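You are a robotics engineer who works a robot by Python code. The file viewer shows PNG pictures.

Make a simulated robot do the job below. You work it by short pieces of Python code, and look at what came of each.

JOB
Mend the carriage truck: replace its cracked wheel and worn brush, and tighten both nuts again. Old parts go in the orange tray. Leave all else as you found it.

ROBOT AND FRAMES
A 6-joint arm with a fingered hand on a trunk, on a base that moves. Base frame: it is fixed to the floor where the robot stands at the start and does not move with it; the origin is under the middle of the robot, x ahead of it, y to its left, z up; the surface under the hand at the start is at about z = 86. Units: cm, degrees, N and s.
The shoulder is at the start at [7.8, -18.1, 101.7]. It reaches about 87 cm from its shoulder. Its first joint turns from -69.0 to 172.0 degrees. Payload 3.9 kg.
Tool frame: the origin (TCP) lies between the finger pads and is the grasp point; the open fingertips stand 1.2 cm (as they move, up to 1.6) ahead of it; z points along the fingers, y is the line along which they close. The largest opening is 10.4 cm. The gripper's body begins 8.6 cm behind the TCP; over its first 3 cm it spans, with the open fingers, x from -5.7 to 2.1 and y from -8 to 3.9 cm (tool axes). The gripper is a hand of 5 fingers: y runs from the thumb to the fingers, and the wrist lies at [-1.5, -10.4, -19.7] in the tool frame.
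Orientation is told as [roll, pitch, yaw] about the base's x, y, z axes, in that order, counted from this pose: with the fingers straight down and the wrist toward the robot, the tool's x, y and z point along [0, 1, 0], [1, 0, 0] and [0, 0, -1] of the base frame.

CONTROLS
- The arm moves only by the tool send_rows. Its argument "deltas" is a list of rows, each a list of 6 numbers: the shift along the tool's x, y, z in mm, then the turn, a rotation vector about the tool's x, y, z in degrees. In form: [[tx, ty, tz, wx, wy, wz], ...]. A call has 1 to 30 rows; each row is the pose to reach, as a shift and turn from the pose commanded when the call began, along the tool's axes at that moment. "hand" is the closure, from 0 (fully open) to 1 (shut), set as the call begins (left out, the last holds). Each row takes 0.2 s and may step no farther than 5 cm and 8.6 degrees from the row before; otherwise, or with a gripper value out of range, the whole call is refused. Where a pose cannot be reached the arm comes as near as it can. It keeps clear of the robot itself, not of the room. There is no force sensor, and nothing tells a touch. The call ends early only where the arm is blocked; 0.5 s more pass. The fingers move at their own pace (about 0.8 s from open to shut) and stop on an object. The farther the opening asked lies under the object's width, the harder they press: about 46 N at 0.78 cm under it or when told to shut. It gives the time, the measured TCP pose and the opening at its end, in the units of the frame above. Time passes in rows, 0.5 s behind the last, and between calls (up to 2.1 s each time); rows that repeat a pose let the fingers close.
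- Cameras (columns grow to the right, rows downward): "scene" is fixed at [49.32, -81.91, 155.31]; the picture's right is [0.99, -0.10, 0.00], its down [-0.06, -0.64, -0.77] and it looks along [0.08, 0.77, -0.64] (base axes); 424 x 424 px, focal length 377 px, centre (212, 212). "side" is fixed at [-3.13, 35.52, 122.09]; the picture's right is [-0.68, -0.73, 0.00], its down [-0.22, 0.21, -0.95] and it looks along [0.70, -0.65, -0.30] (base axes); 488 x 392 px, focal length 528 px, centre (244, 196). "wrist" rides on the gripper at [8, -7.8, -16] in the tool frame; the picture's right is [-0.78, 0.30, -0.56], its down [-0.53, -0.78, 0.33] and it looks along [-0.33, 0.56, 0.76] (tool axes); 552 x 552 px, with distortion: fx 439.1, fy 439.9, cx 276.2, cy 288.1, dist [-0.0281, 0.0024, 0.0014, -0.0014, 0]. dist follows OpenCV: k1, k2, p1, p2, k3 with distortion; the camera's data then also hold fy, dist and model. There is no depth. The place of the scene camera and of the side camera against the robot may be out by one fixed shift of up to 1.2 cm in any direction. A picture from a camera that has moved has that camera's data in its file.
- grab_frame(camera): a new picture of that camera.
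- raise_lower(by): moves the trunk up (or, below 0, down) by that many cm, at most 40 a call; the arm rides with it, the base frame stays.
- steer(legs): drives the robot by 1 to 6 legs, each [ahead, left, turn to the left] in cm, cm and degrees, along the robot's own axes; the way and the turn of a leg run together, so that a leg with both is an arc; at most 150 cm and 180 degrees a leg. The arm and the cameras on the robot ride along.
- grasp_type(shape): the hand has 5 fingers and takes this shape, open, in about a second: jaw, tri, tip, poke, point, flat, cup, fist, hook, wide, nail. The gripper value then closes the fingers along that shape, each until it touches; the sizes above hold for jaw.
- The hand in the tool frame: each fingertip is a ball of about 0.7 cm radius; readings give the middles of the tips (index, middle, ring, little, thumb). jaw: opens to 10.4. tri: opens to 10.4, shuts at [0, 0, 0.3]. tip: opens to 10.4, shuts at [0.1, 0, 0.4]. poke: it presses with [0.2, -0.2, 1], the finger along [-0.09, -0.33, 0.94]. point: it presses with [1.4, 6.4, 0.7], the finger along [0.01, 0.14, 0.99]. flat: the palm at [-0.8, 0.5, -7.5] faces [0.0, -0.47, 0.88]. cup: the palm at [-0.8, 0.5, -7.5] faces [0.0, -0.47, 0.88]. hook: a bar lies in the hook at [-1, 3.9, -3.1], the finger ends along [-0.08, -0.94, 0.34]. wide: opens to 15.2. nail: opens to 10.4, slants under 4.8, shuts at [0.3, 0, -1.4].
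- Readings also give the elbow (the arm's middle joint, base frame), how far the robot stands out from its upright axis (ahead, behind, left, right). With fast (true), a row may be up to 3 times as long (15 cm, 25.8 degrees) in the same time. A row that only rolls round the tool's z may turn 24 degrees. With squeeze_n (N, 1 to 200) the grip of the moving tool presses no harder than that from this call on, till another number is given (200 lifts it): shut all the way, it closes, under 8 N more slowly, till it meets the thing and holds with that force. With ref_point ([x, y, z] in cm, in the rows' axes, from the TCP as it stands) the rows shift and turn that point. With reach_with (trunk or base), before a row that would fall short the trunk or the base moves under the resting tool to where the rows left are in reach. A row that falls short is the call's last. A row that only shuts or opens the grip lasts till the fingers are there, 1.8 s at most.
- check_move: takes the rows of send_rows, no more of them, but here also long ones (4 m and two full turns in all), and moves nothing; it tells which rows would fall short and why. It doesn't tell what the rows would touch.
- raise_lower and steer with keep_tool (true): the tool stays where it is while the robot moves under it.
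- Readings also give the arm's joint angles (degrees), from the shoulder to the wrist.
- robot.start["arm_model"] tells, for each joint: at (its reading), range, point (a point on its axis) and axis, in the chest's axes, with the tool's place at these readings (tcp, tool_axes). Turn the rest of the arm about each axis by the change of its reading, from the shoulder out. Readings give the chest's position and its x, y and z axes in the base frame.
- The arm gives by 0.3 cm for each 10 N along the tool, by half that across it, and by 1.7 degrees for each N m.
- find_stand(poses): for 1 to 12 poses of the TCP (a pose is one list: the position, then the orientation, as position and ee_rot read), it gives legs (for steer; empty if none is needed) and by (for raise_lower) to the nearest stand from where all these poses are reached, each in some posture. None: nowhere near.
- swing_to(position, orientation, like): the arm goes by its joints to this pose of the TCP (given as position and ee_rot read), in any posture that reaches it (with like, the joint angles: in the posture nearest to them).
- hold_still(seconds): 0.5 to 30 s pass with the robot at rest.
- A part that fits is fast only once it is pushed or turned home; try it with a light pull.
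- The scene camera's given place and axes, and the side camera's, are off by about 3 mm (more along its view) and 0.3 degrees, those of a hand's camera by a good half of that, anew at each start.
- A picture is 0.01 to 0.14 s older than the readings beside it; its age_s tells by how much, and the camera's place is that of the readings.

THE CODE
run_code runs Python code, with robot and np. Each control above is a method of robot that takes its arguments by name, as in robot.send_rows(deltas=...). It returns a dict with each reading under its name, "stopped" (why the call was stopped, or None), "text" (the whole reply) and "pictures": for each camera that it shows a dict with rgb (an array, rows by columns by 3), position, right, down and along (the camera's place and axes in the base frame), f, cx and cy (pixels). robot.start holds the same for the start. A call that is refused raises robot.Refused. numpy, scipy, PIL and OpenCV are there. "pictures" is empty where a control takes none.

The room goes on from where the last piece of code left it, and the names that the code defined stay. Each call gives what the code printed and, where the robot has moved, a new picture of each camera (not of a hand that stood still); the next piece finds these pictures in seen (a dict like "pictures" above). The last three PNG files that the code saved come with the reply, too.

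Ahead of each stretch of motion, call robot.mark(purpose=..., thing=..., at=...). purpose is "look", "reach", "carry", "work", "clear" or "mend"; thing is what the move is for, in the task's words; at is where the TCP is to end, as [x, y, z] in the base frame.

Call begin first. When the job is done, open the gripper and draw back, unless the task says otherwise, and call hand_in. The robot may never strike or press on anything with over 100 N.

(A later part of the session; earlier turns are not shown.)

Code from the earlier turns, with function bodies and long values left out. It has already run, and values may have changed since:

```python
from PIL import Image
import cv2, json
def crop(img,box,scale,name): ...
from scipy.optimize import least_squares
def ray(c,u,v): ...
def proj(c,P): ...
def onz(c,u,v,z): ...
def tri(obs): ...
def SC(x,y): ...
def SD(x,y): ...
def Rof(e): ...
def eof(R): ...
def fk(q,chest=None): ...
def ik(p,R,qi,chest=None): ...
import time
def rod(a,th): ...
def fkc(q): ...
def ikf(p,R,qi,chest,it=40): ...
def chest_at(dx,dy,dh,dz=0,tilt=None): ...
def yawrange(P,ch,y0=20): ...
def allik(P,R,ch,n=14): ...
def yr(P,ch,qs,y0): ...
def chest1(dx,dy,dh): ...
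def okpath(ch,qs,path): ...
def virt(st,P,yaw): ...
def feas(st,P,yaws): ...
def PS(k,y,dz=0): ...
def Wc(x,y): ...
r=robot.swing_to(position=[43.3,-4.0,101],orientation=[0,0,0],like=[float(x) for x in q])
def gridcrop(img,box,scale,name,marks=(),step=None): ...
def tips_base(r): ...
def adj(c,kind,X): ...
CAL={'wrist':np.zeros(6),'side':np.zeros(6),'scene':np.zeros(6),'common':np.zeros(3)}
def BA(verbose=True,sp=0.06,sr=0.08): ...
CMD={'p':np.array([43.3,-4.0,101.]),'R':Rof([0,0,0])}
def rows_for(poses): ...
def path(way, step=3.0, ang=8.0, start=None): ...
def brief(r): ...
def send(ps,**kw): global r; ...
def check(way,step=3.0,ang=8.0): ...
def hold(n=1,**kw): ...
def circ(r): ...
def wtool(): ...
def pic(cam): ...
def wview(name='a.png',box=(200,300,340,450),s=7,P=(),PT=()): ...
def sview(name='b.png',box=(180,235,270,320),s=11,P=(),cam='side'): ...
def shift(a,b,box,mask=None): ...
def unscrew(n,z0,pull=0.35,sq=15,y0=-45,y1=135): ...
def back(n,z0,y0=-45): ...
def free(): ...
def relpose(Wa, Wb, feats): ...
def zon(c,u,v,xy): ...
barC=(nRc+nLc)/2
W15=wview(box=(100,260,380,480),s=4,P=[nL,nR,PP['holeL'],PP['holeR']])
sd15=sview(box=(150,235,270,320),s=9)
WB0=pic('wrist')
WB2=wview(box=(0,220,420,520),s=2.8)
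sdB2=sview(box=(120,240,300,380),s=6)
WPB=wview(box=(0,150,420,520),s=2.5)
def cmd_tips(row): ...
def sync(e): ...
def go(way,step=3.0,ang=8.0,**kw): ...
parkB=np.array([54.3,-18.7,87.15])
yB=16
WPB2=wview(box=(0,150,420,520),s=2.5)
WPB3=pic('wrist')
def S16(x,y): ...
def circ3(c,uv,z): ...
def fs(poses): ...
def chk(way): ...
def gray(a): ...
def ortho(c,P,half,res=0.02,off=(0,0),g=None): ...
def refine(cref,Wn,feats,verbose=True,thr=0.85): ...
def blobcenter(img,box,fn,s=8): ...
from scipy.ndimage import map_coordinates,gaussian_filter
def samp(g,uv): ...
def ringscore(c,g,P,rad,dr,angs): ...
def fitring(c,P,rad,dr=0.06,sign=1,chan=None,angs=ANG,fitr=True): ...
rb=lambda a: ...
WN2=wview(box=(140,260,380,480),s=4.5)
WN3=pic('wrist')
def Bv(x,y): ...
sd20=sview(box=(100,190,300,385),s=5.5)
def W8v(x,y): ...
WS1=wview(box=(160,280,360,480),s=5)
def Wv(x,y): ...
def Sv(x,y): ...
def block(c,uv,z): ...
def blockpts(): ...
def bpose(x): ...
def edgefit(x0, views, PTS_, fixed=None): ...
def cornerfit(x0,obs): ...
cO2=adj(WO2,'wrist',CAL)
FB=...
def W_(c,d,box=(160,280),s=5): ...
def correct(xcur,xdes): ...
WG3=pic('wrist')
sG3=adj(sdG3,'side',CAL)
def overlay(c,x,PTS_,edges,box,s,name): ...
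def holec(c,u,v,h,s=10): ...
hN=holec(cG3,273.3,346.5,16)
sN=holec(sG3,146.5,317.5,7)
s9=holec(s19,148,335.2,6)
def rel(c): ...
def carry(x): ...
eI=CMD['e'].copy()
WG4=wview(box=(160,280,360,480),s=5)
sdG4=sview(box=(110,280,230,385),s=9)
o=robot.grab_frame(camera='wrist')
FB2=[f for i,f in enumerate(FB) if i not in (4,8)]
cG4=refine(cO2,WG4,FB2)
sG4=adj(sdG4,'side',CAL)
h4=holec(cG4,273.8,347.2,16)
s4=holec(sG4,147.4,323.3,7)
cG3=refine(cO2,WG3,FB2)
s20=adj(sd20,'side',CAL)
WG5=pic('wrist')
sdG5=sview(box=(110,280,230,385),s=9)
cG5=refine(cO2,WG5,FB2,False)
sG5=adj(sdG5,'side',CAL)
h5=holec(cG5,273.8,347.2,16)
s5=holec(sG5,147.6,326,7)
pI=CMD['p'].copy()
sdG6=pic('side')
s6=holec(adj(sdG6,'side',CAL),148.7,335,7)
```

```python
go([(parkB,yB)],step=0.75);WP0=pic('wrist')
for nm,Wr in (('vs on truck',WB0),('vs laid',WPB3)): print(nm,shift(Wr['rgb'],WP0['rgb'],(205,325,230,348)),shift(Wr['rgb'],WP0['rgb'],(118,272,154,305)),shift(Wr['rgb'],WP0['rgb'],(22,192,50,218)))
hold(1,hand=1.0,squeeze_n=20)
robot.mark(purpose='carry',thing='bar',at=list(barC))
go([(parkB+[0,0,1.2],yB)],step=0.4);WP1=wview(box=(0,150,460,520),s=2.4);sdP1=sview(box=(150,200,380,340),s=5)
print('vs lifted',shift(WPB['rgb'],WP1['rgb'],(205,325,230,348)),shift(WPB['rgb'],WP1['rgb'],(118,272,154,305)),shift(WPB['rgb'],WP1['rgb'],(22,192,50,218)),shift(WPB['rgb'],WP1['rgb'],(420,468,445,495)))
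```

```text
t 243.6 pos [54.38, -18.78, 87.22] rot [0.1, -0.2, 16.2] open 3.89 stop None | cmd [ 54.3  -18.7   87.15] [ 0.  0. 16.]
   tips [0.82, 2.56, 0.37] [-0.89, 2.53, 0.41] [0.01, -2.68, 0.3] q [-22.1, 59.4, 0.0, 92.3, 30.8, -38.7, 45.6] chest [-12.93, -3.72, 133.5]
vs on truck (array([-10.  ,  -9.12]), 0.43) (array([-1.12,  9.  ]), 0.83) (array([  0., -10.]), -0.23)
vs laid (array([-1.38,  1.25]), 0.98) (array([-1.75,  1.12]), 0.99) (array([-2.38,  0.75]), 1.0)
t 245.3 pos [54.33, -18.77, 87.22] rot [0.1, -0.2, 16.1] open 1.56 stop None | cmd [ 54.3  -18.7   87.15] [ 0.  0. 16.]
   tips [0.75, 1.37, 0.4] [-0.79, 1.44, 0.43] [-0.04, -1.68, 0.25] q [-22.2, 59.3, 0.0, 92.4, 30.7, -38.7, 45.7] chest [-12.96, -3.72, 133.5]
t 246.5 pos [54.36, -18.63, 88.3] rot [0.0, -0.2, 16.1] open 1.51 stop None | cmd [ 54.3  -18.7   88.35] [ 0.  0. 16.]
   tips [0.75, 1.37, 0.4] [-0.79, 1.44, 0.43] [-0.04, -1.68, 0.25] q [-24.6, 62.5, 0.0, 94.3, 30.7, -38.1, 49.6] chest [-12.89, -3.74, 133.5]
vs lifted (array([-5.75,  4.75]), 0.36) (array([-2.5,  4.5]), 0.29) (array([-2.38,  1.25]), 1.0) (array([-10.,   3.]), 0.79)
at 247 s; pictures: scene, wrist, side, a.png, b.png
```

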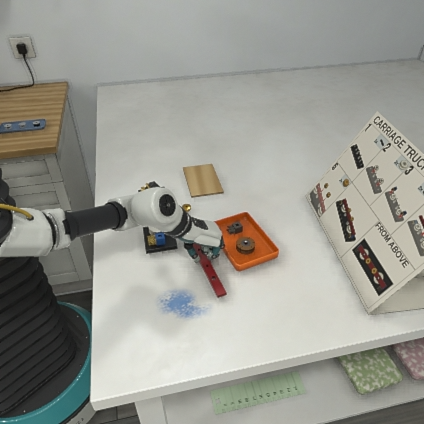

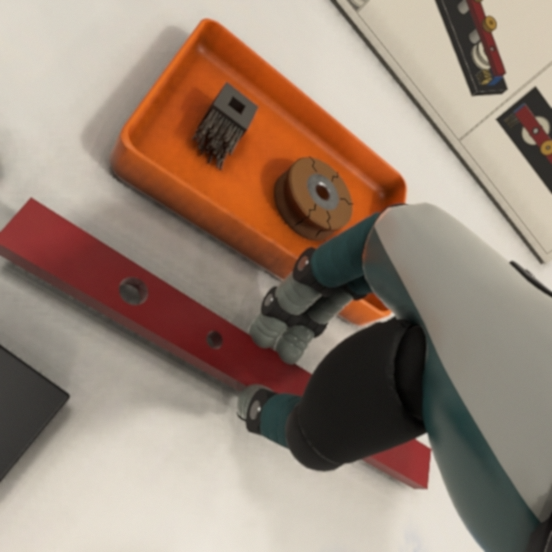

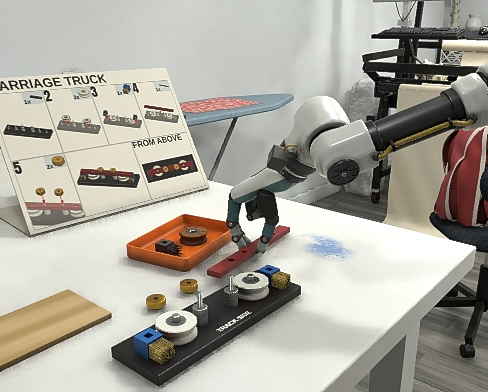

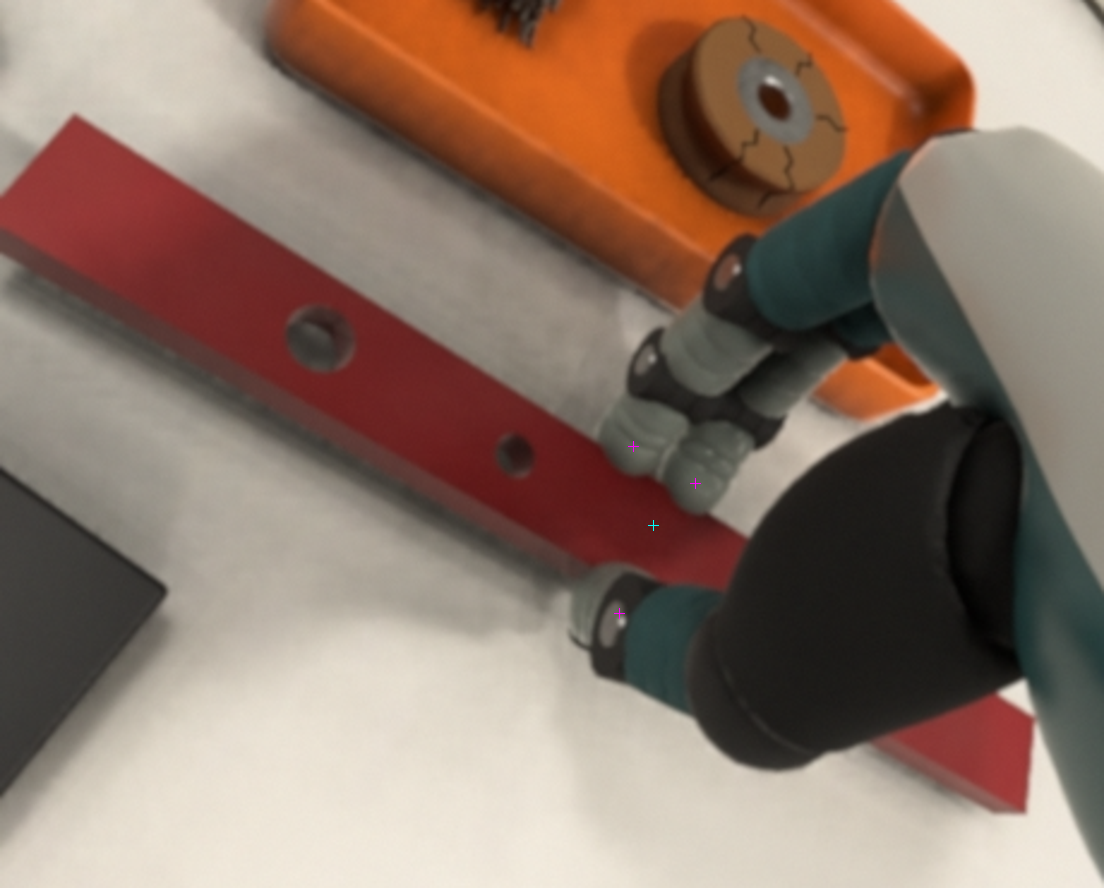

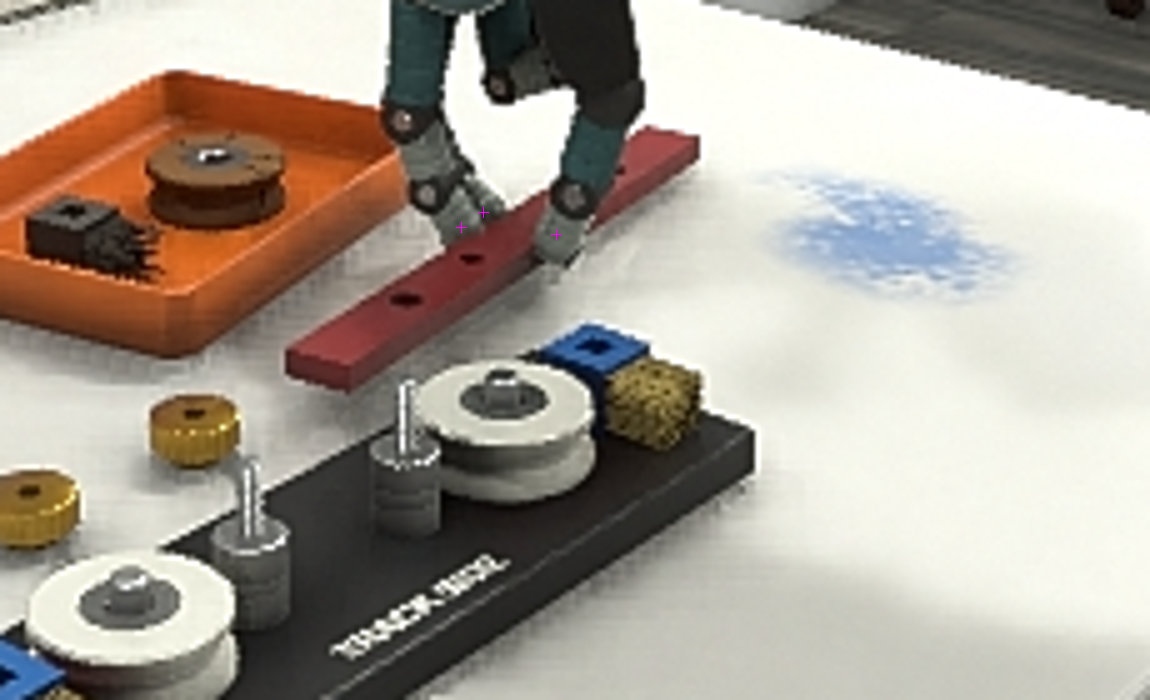

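```python
print('drop at release',shift(WPB2['rgb'],WPB3['rgb'],(205,325,230,348)),shift(WPB2['rgb'],WPB3['rgb'],(118,272,154,305)))
robot.mark(purpose='mend',thing='bar',at=[parkB[0],parkB[1],86.95])
go([(parkB+[0,0,0.2],yB)],step=0.35)
go([(parkB+[0,0,0.19],yB),(parkB+[0,0,0.18],yB),(parkB+[0,0,-0.22],yB,0.2)],hand=0.69)
WP2=wview(box=(0,150,460,520),s=2.4);sdP2=sview(box=(200,215,300,290),s=10)
print('vs laid',shift(WPB3['rgb'],WP2['rgb'],(205,325,230,348)),shift(WPB3['rgb'],WP2['rgb'],(118,272,154,305)),shift(WPB3['rgb'],WP2['rgb'],(22,192,50,218)),shift(WPB3['rgb'],WP2['rgb'],(420,468,445,495)))
```

```text
drop at release (array([-3.25,  1.38]), 0.93) (array([-3.  ,  1.88]), 0.96)
t 247.5 pos [54.35, -18.81, 87.37] rot [0.1, -0.2, 16.2] open 1.5 stop None | cmd [ 54.3  -18.7   87.35] [ 0.  0. 16.]
   tips [0.75, 1.37, 0.4] [-0.89, 1.37, 0.48] [-0.04, -1.68, 0.25] q [-22.7, 59.8, 0.0, 92.9, 30.4, -38.6, 46.6] chest [-12.9, -3.73, 133.5]
t 249.6 pos [54.26, -18.6, 87.3] rot [0.1, -0.2, 16.2] open 3.07 stop None | cmd [ 54.3  -18.7   86.93] [ 0.  0. 16.]
   tips [0.91, 2.35, 0.52] [-0.9, 2.31, 0.45] [-0.15, -2.49, 0.32] q [-21.8, 59.0, 0.0, 92.5, 30.7, -39.1, 45.4] chest [-13.07, -3.74, 133.46]
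vs laid (array([0.62, 4.12]), 0.99) (array([1.62, 1.88]), 0.99) (array([4.5 , 0.12]), 1.0) (array([ 1., 10.]), 0.92)
at 250 s; pictures: scene, wrist, side, a.png, b.png
```

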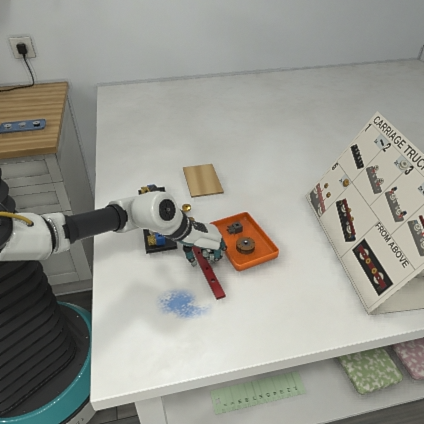

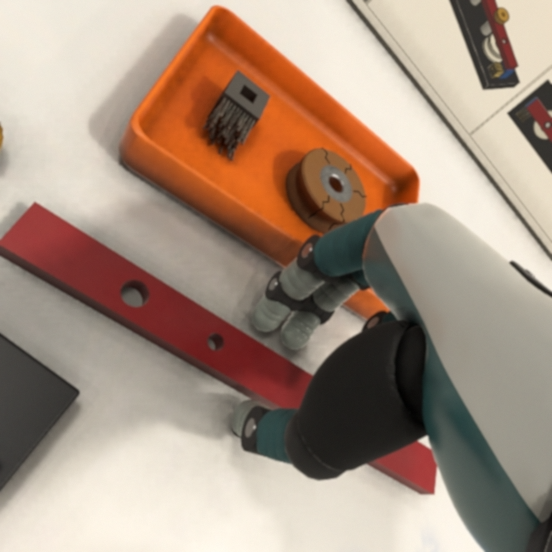

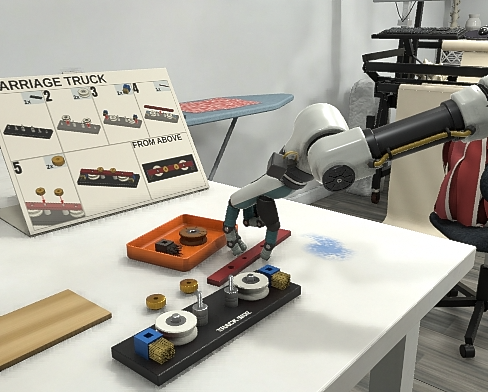

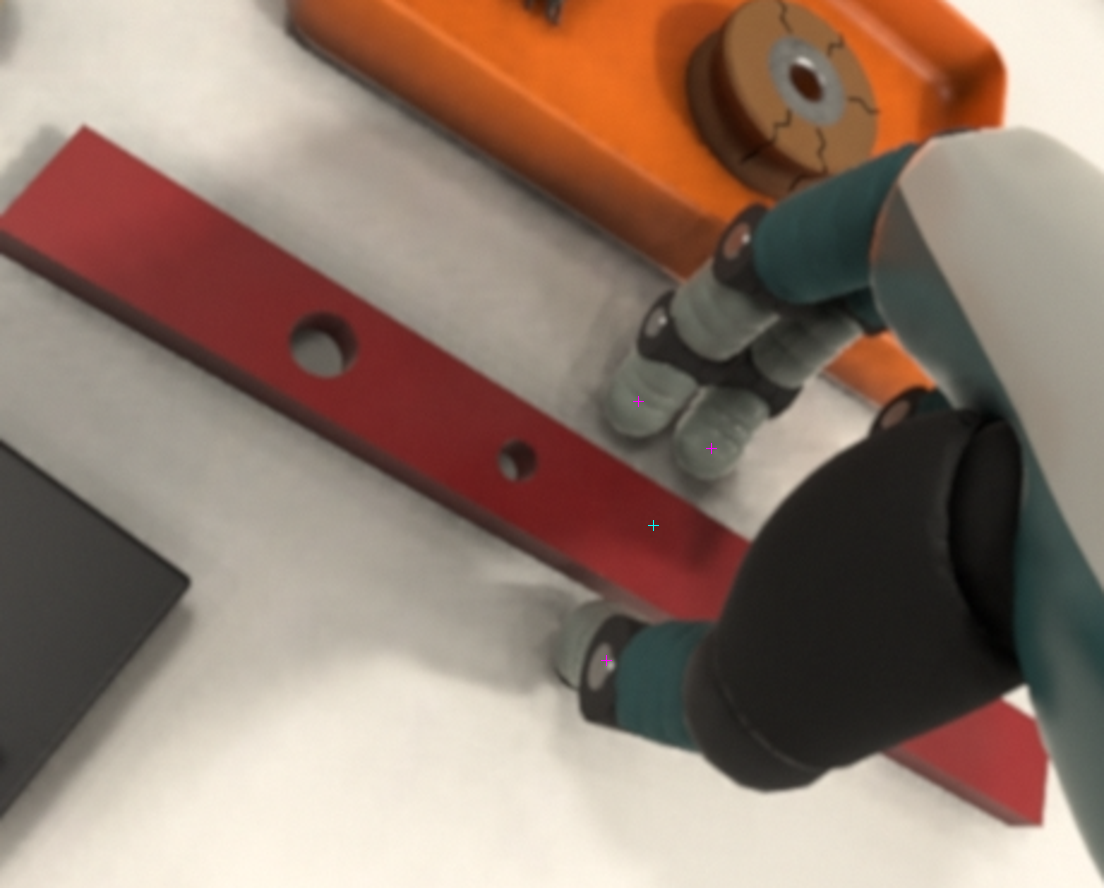

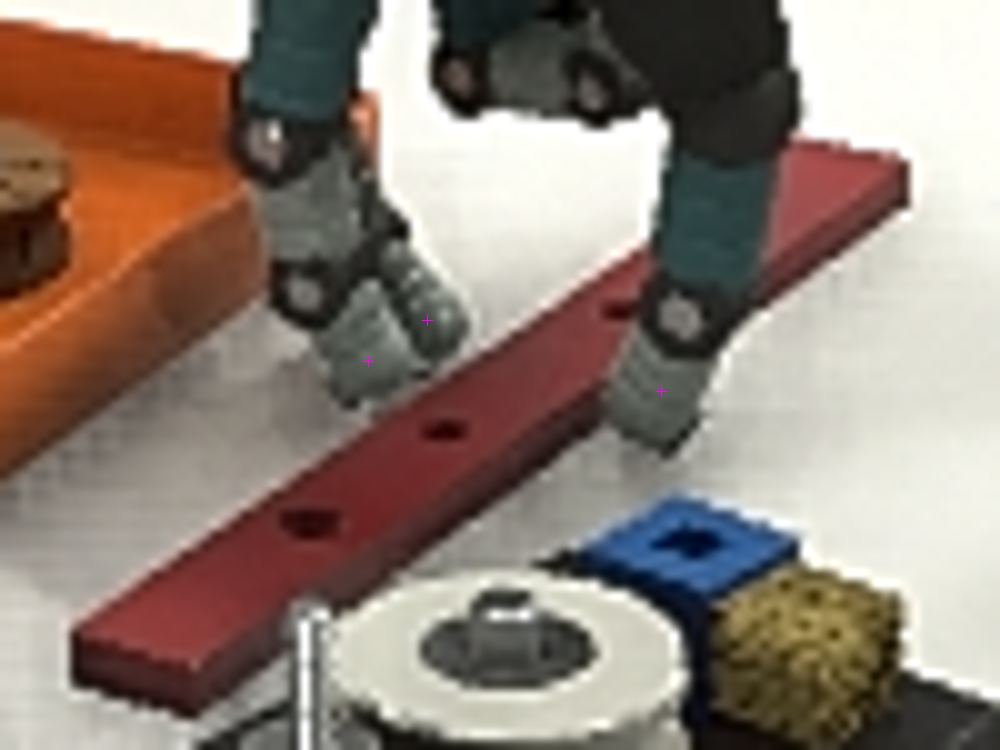

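```python
hold(1,hand=1.0,squeeze_n=15);WP3=pic('wrist')
robot.mark(purpose='carry',thing='bar',at=list(barC))
go([(parkB+[0,0,1.5],yB)],step=0.35);WP4=wview(box=(0,150,460,520),s=2.4);sdP4=sview(box=(200,215,300,290),s=10)
BX=((205,325,230,352),(118,272,154,308),(22,192,50,218),(418,468,445,497))
print('lift',[shift(WP3['rgb'],WP4['rgb'],b) for b in BX])
print('vs first grip',[shift(WPB2['rgb'],WP4['rgb'],b) for b in BX])
```

```text
t 251.4 pos [54.22, -18.62, 87.29] rot [0.1, 0.0, 16.2] open 1.39 stop None | cmd [ 54.3  -18.7   86.93] [ 0.  0. 16.]
   tips [0.82, 1.18, 0.4] [-0.97, 1.19, 0.46] [0.06, -1.96, 0.33] q [-21.5, 58.9, 0.0, 92.3, 31.2, -39.3, 44.9] chest [-13.24, -3.7, 133.48]
t 252.9 pos [54.38, -18.44, 88.69] rot [0.3, 0.1, 16.1] open 1.33 stop None | cmd [ 54.3  -18.7   88.65] [ 0.  0. 16.]
   tips [0.9, 1.17, 0.34] [-0.97, 1.34, 0.47] [-0.07, -1.87, 0.29] q [-25.0, 63.5, 0.0, 94.8, 31.5, -38.2, 50.2] chest [-13.06, -3.64, 133.46]
lift [(array([-1.25,  1.38]), 0.86), (array([-3.88,  3.25]), 0.8), (array([-6. ,  7.5]), 0.99), (array([ 0.88, -8.  ]), 0.83)]
vs first grip [(array([-4.75, 10.  ]), 0.9), (array([-9.38,  7.25]), 0.52), (array([-7.62, -5.62]), 0.73), (array([-5.5 ,  2.38]), 0.95)]
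at 253 s; pictures: scene, wrist, side, a.png, b.png
```

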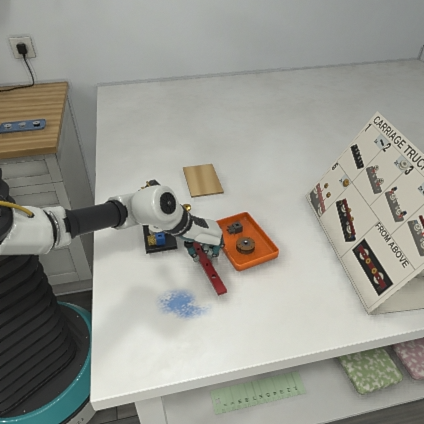

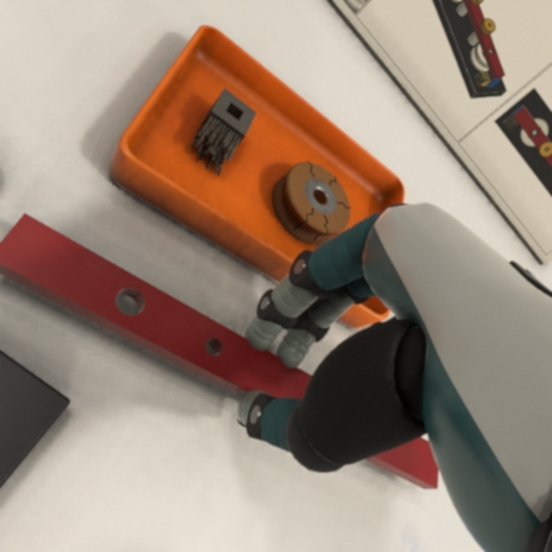

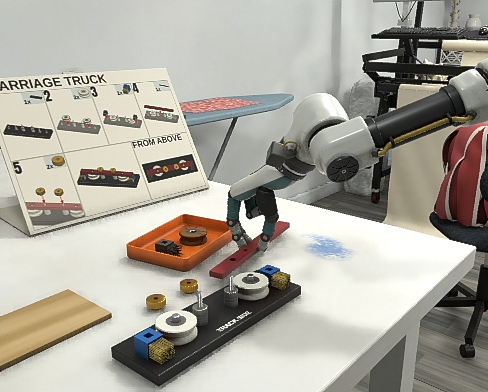

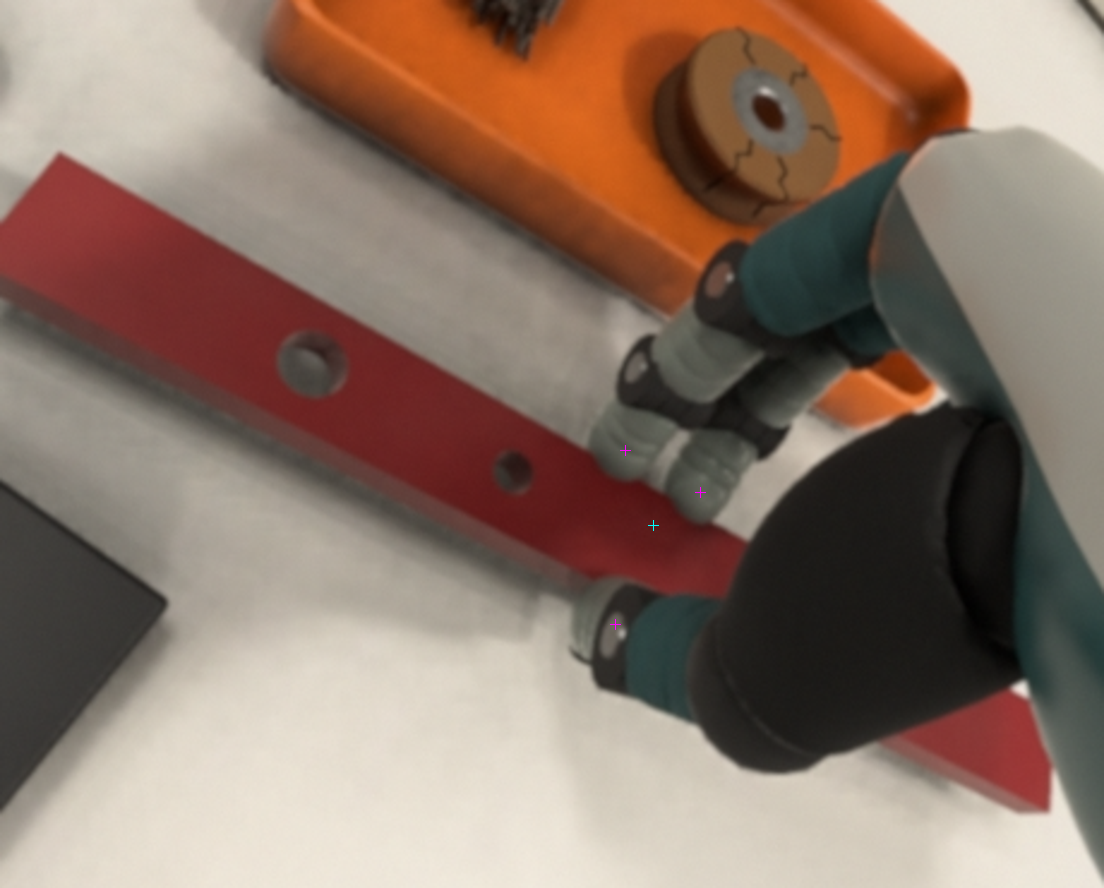

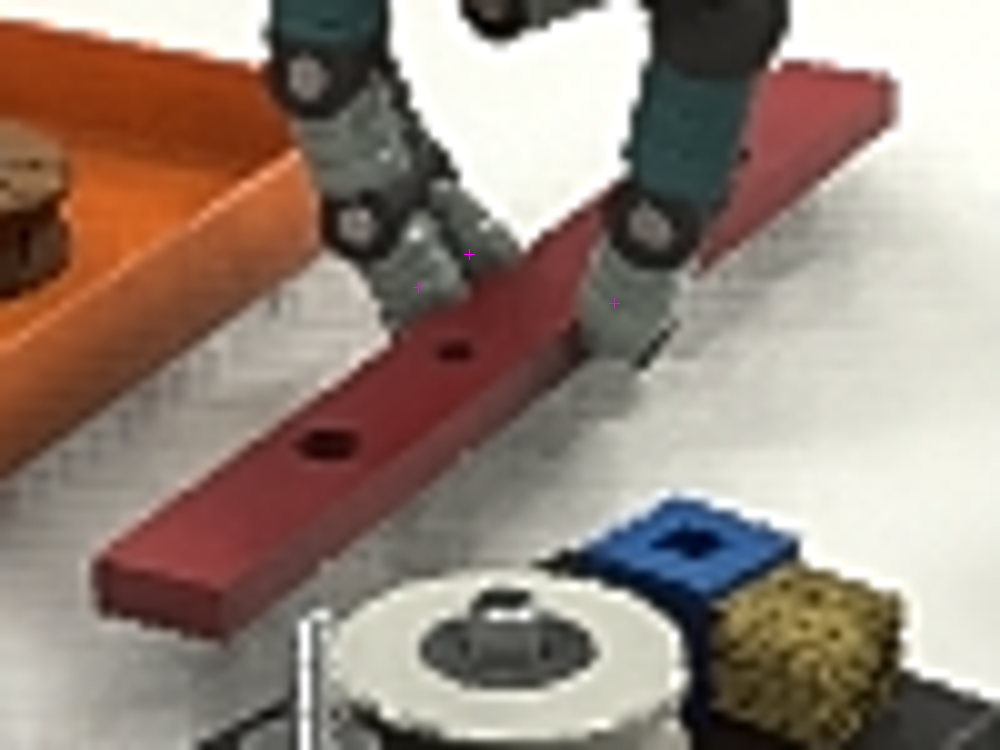

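```python
BX2=((200,335,226,360),(112,284,148,318),(12,208,42,235),(420,468,447,497))
w=seen['wrist'];print([shift(WP4['rgb'],w['rgb'],b) for b in BX2])
time.sleep(2)
o=robot.grab_frame(camera='wrist');w=o['pictures']['wrist'];print(o.get('time_s'),[shift(WP4['rgb'],w['rgb'],b) for b in BX2])
```

```text
[(array([0., 0.]), 0.99), (array([0., 0.]), 0.99), (array([0., 0.]), 1.0), (array([0., 0.]), 1.0)]
None [(array([0., 0.]), 0.99), (array([0., 0.]), 0.99), (array([0., 0.]), 1.0), (array([0., 0.]), 1.0)]
at 253 s; pictures: none, as the robot has not moved
```

```python
go([([53.4,-16.8,91.0],14,1.5),([49.8,-8,94.0],9,2.2),(barC+[0.3,0,3.3],7,2.0),(barC+[0,0,2.8],7,0.5)]);rP5=r
WP5=wview(box=(0,190,460,540),s=2.4);sdP5=sview(box=(120,225,310,365),s=6)
print([shift(WP4['rgb'],WP5['rgb'],b) for b in BX2])
```

```text
t 256.3 pos [42.78, -1.29, 93.4] rot [0.3, 0.0, 7.3] open 1.39 stop None | cmd [42.65 -1.28 93.4 ] [0. 0. 7.]
   tips [0.84, 1.24, 0.4] [-0.97, 1.34, 0.47] [-0.01, -1.92, 0.28] q [-5.0, 20.6, 0.0, 118.2, -3.5, -83.9, 42.0] chest [-13.2, -3.59, 133.4]
[(array([ 0.75, -1.88]), 0.79), (array([ 3.75, -5.38]), 0.71), (array([ -2.75, -10.  ]), 0.76), (array([-1.75,  7.25]), 0.9)]
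at 256 s; pictures: scene, wrist, side, a.png, b.png
```

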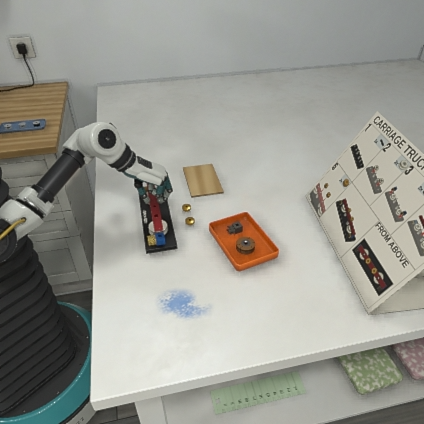

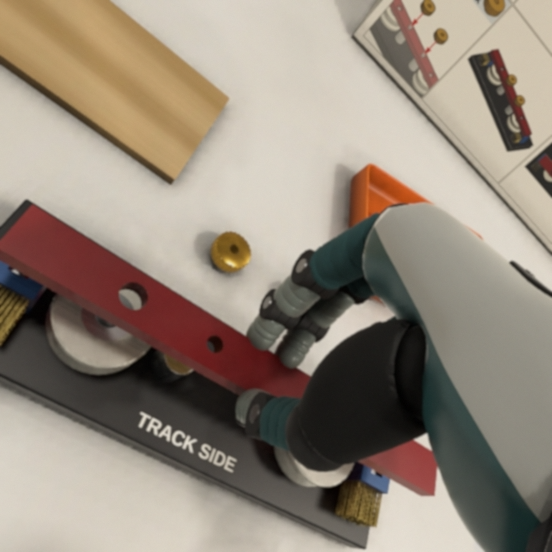

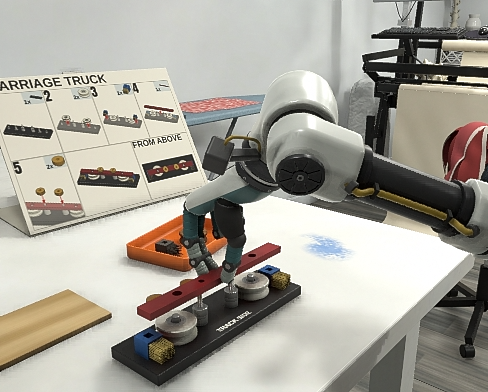

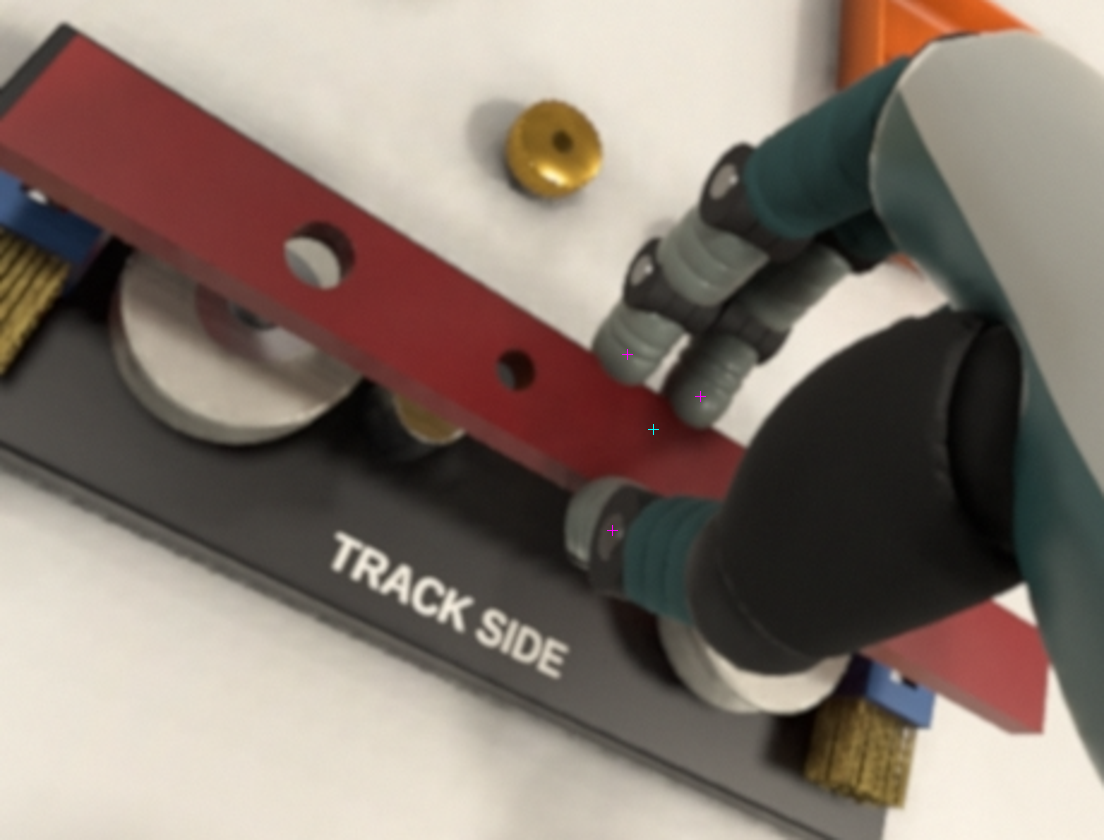

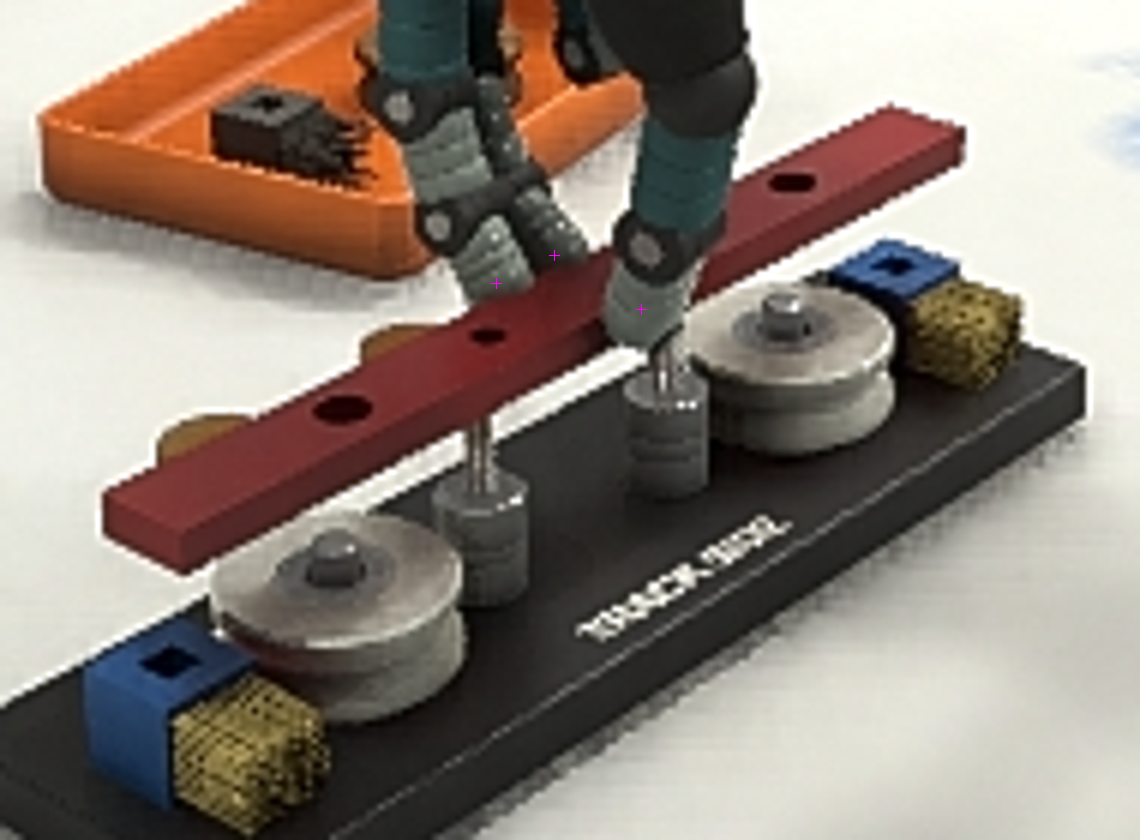

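```python
def curvefit(x0,views,model,nd=0,prior=None,its=(4,2.5,1.5,1.2),dbg=False):
    # model(d)-> dict name -> (N,3) points along a curve in the part's frame; views: (cam,[(name,mask fn or None)],sigma)
    x=np.array(x0,float);x00=x.copy()
    if prior is None: prior=np.r_[[.5]*3,[10]*3,[.1]*nd]
    IM=[gaussian_filter(v_[0]['rgb'].astype(float),(0.5,0.5,0)) for v_ in views]
    for rad in its:
        obs=[];R,t=bpose(x[:6]);M=model(x[6:])
        for vi,(c,names,sg,ok) in enumerate(views):
            for nme in names:
                U=proj(c,M[nme]@R.T+t);T_=np.gradient(U,axis=0);T_/=np.linalg.norm(T_,axis=1,keepdims=True);N=np.c_[-T_[:,1],T_[:,0]]
                rr=rad*(0.6 if 'dist' not in c else 1);off=np.arange(-rr,rr+.01,0.1)
                for i in range(0,len(U)-2,3):
                    Ui=U[i:i+3];Ni=N[i:i+3]
                    if Ui.min()<4 or Ui[:,0].max()>c['rgb'].shape[1]-4 or (ok and not ok(Ui[1])):continue
                    Pp=(Ui[None]+Ni[None]*(off[:,None,None]+0.6)).reshape(-1,2);Pm=(Ui[None]+Ni[None]*(off[:,None,None]-0.6)).reshape(-1,2)
                    g=np.linalg.norm([(samp(IM[vi][...,k],Pp)-samp(IM[vi][...,k],Pm)).reshape(len(off),3).mean(1) for k in range(3)],axis=0)
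                    k=int(np.argmax(g))
                    if g[k]>4 and 0<k<len(off)-1: obs.append((vi,nme,i+1,Ui[1]+Ni[1]*off[k],Ni[1]))
        def f(x):
            R,t=bpose(x[:6]);M=model(x[6:]);res=[]
            for vi,vw in enumerate(views):
                ob=[o_ for o_ in obs if o_[0]==vi]
                if not ob: continue
                U=proj(vw[0],np.array([M[o_[1]][o_[2]] for o_ in ob])@R.T+t)
                res+=list(((U-np.array([o_[3] for o_ in ob]))*np.array([o_[4] for o_ in ob])).sum(1)/vw[2])
            return np.r_[res,(x-x00)/prior]
        o=least_squares(f,x,loss='soft_l1');x=o.x
    return x,len(obs),round(float(np.sqrt(np.mean(o.fun[:-len(x)]**2))),2)
BD=np.array([11.55,1.12,0.9,2.77,6.66,0.31,0.55])
def barmodel(d):
    L,Wd,Th,s1,s2,r1,r2=BD+(d if len(d) else 0)
    ln=lambda a,b,n:np.linspace(a,b,n);an=np.linspace(0,2*np.pi,25)[:-1]
    ci=lambda s,rr:np.c_[rr*np.cos(an),s+rr*np.sin(an),0*an]
    return {'far':ln([Wd,-L+.4,0],[Wd,L-.4,0],60),'near':ln([-Wd,-L+.4,0],[-Wd,L-.4,0],60),'nearb':ln([-Wd,-L+.4,-Th],[-Wd,L-.4,-Th],60),
    'endL':ln([-Wd+.3,L,0],[Wd-.3,L,0],12),'endLb':ln([-Wd+.3,L,-Th],[Wd-.3,L,-Th],12),'endR':ln([-Wd+.3,-L,0],[Wd-.3,-L,0],12),
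    'vLf':ln([Wd,L,-.15],[Wd,L,-Th+.15],6),'vRn':ln([-Wd,-L,-.15],[-Wd,-L,-Th+.15],6),
    'h1L':ci(s1,r1),'h2L':ci(s2,r2),'h1R':ci(-s1,r1),'h2R':ci(-s2,r2)}
okW=lambda u_:u_[0]<232 or (u_[0]>385 and u_[1]>452)
okS=lambda u_:not(192<u_[0]<246)
okS2=lambda u_:not(208<u_[0]<246)
NW=['far','near','nearb','endL','endR','vRn','h1L','h2L'];NS=['far','near','nearb','endL','endLb','endR','vLf','vRn','h2L','h2R']
cB=adj(WB2,'wrist',CAL)
FT=[tuple(onz(cB,u_,v_,z))+(h,) for u_,v_,z,h in((160,419,87.35,0.8),(200,440,87.35,0.8),(232,458,87.35,0.7),(383,548,87.35,0.5),(243,238,87.5,1.3),(178,166,86.55,1.0),(234,84,86.55,1.0),(382,156,88.4,0.9),(375,510,89.0,0.7))]
c15=refine(cB,W15,FT);cP5=refine(cB,WP5,FT);cB0=refine(cB,WB0,FT,False)
sB2=adj(sdB2,'side',CAL);sP5=adj(sdP5,'side',CAL);s15=adj(sd15,'side',CAL)
XB2=curvefit([42.75,-1.33,91.8,0,0,7]+[0]*7,[(cB,NW,0.4,okW),(sB2,NS,0.4,okS)],barmodel,7);print('lifted',XB2)
BD=BD+XB2[0][6:];print(BD)
X15=curvefit([42.75,-1.33,90.5,0,0,7],[(c15,['far','near','nearb','endL','h2L','endR'],0.4,okW),(s15,NS,0.4,okS)],barmodel);print('seated',X15)
XP5=curvefit([42.6,-1.3,92.95,0,0,7],[(cP5,NW,0.4,okW),(sP5,NS,0.4,okS)],barmodel,its=(7,5,3,2,1.5,1.2));print('now',XP5)
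def ov(c,x,model,names,box,s,name):
    a=gridcrop(c['rgb'],box,s,name);R,t=bpose(x[:6]);M=model([])
    for n in names:
        for uv in (proj(c,M[n]@R.T+t)-box[:2])*s: cv2.circle(a,(int(round(uv[0])),int(round(uv[1]))),1,(0,255,0),-1)
    Image.fromarray(a).save(name)
ov(cP5,XP5[0],barmodel,NW,(0,190,460,510),2.6,'a.png');ov(sP5,XP5[0],barmodel,NS,(130,235,290,330),7,'b.png')
```

```text
match [(0.99, [0.06, -0.04]), (0.99, [0.04, -0.02]), (0.99, [0.04, -0.02]), (1.0, [0.04, -0.04]), (1.0, [0.02, -0.04]), (1.0, [0.0, -0.06]), (1.0, [-0.02, -0.02]), (0.81, [0.04, 0.0])] 
  corr [-0.03  0.02 -0.07  0.04  0.   -0.  ] res [-0.3  0.1  0.2 -0.1  0.1 -0.1 -0.2  0.1  0.1  0.  -0.1 -0.1  0.1  0. ]
match [(0.99, [-0.04, 0.0]), (0.99, [-0.02, 0.0]), (0.99, [-0.02, 0.0]), (0.99, [-0.06, 0.0]), (1.0, [0.02, -0.06]), (1.0, [-0.06, -0.04]), (1.0, [-0.12, 0.02]), (0.86, [-0.02, 0.06])] 
  corr [-0.01 -0.06 -0.06 -0.05  0.07 -0.06] res [ 0.4 -0.3 -0.  -0.  -0.1 -0.1  0.2  0.  -1.   0.2 -0.1 -0.1  0.1  0.   0.   0.3]
lifted (array([42.97, -1.46, 91.72, -0.4 ,  0.73,  7.04,  0.13, -0.01,  0.01,  0.08,  0.1 ,  0.06,  0.01]), 113, 0.75)
[11.68  1.11  0.91  2.85  6.76  0.37  0.56]
seated (array([42.86, -1.41, 90.4 ,  0.37,  0.73,  7.34]), 94, 0.81)
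now (array([42.71, -1.57, 92.89,  0.21,  0.88,  7.59]), 112, 0.86)
at 256 s; pictures: a.png, b.png
```

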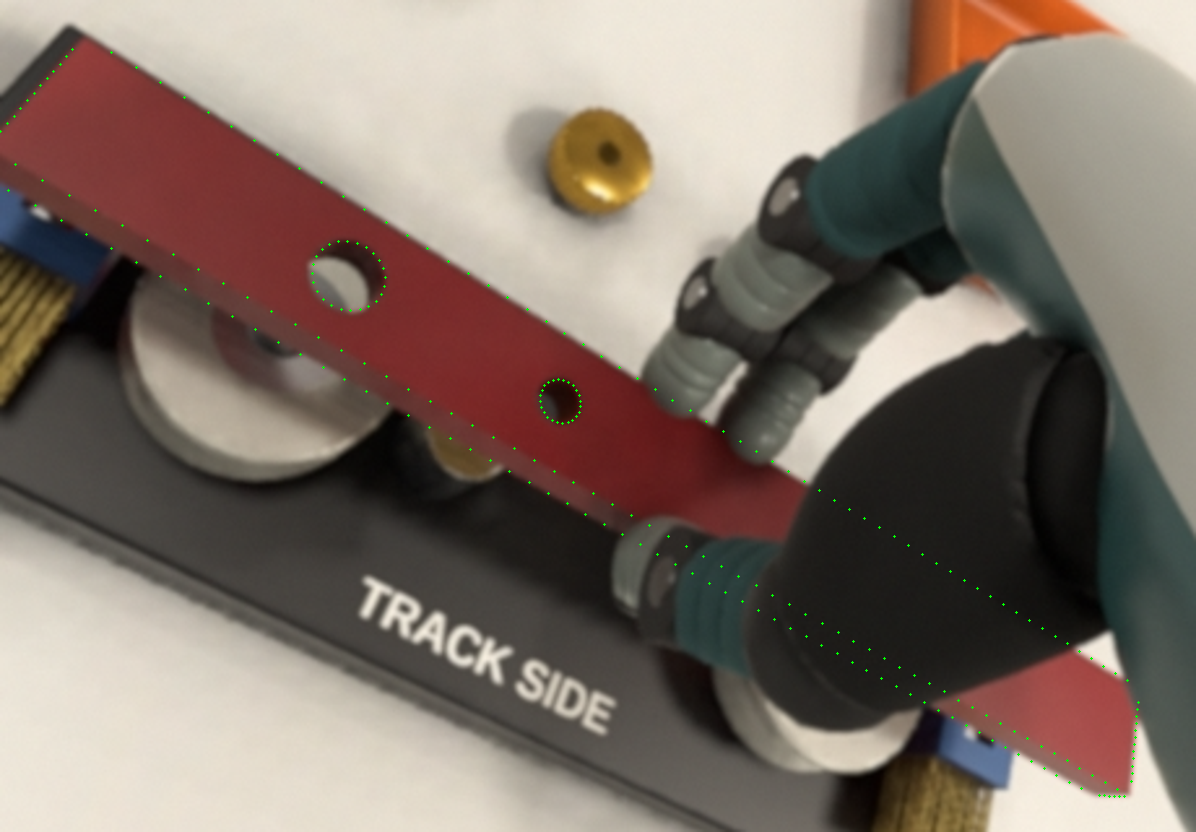

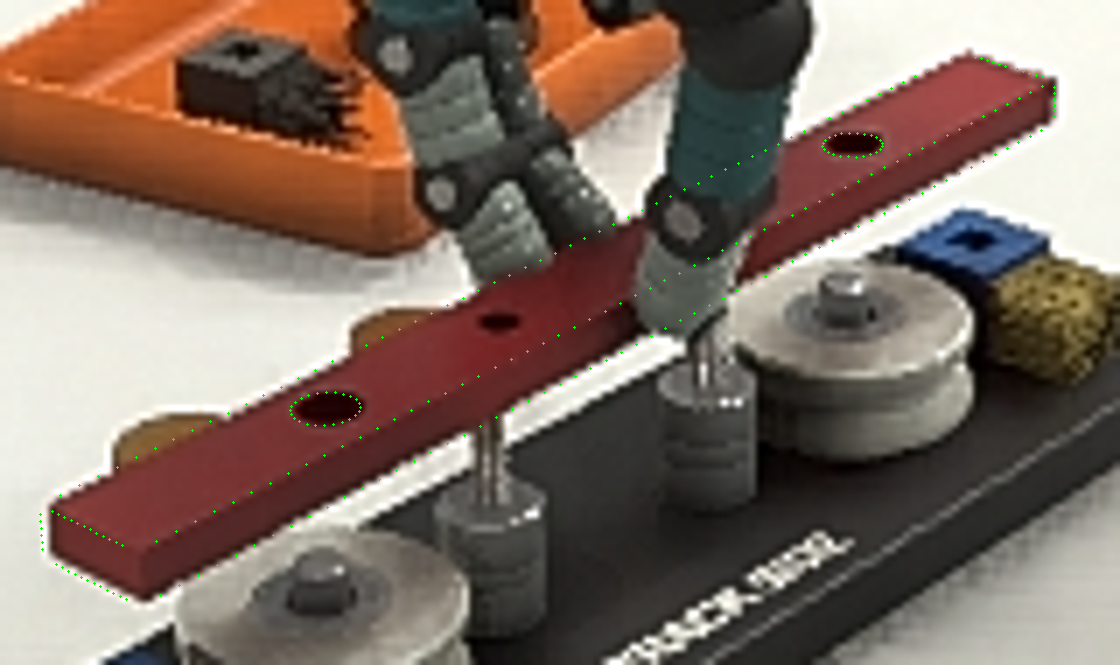

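```python
p=CMD['p']+[0.17,0.15,-0.3];e=np.array([0,0,6.7])
go([(p,e)]);rP6=r
WP6=pic('wrist');sdP6=pic('side');cP6=refine(cB,WP6,FT,False);sP6=adj(sdP6,'side',CAL)
XP6=curvefit([42.88,-1.42,92.6,0.2,0.8,7.3],[(cP6,NW,0.4,okW),(sP6,NS,0.4,okS)],barmodel);print('now',XP6)
def Wv(x,y): return (c15,100+x/4,260+y/4)
print('stud tips',onz(*Wv(409,323),91.45),onz(*Wv(792,551),91.45))
R_,t_=bpose(XP6[0]);print('holes',t_+R_@[0,2.8,-0.9],t_+R_@[0,-2.8,-0.9]);R_,t_=bpose(X15[0]);print('holes seated',t_+R_@[0,2.8,0],t_+R_@[0,-2.8,0])
```

```text
t 256.9 pos [42.9, -1.02, 93.2] rot [0.2, 0.0, 6.7] open 1.4 stop None | cmd [42.82 -1.13 93.1 ] [0.  0.  6.7]
   tips [0.84, 1.24, 0.4] [-0.97, 1.34, 0.47] [-0.01, -1.92, 0.28] q [-4.7, 20.1, 0.0, 117.4, -4.1, -83.6, 42.1] chest [-13.21, -3.55, 133.4]
now (array([42.8 , -1.45, 92.58,  0.19,  1.44,  6.9 ]), 112, 0.87)
stud tips [42.57  1.44 91.45] [43.25 -4.16 91.45]
holes [42.44  1.33 91.69] [43.11 -4.23 91.67]
holes seated [42.5   1.37 90.42] [43.22 -4.18 90.38]
at 257 s; pictures: scene, wrist, side
```

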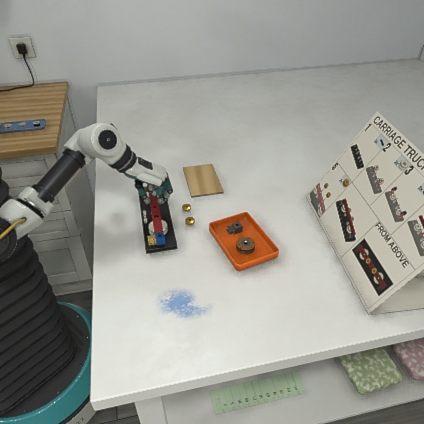

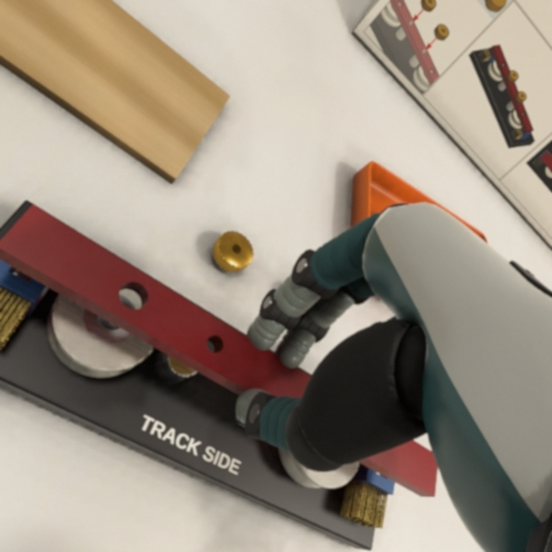

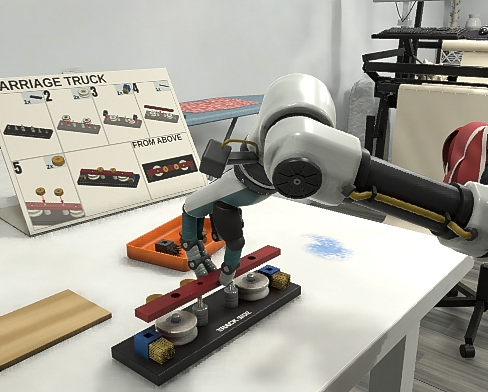

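```python
p=CMD['p']+[0.12,0.07,0];e=np.array([0,0,7.0])
go([(p,e),(p-[0,0,0.8],e,0.16)]);rP7=r
WP7=wview(box=(0,190,460,540),s=2.4);sdP7=sview(box=(120,225,310,365),s=6);cP7=refine(cB,WP7,FT,False);sP7=adj(sdP7,'side',CAL)
XP7=curvefit([42.88,-1.42,91.9,0.2,0.8,7.3],[(cP7,NW,0.4,okW),(sP7,NS,0.4,okS)],barmodel);print('now',XP7)
```

```text
t 258.5 pos [42.92, -1.19, 92.43] rot [0.2, 0.0, 6.7] open 1.36 stop None | cmd [42.94 -1.06 92.3 ] [0. 0. 7.]
   tips [0.94, 1.17, 0.37] [-0.97, 1.34, 0.47] [-0.08, -1.81, 0.32] q [-4.7, 19.6, 0.0, 116.1, -4.6, -82.2, 42.0] chest [-13.23, -3.56, 133.4]
now (array([42.95, -1.33, 91.86, -0.96,  1.09,  7.76]), 104, 0.7)
at 258 s; pictures: scene, wrist, side, a.png, b.png
```

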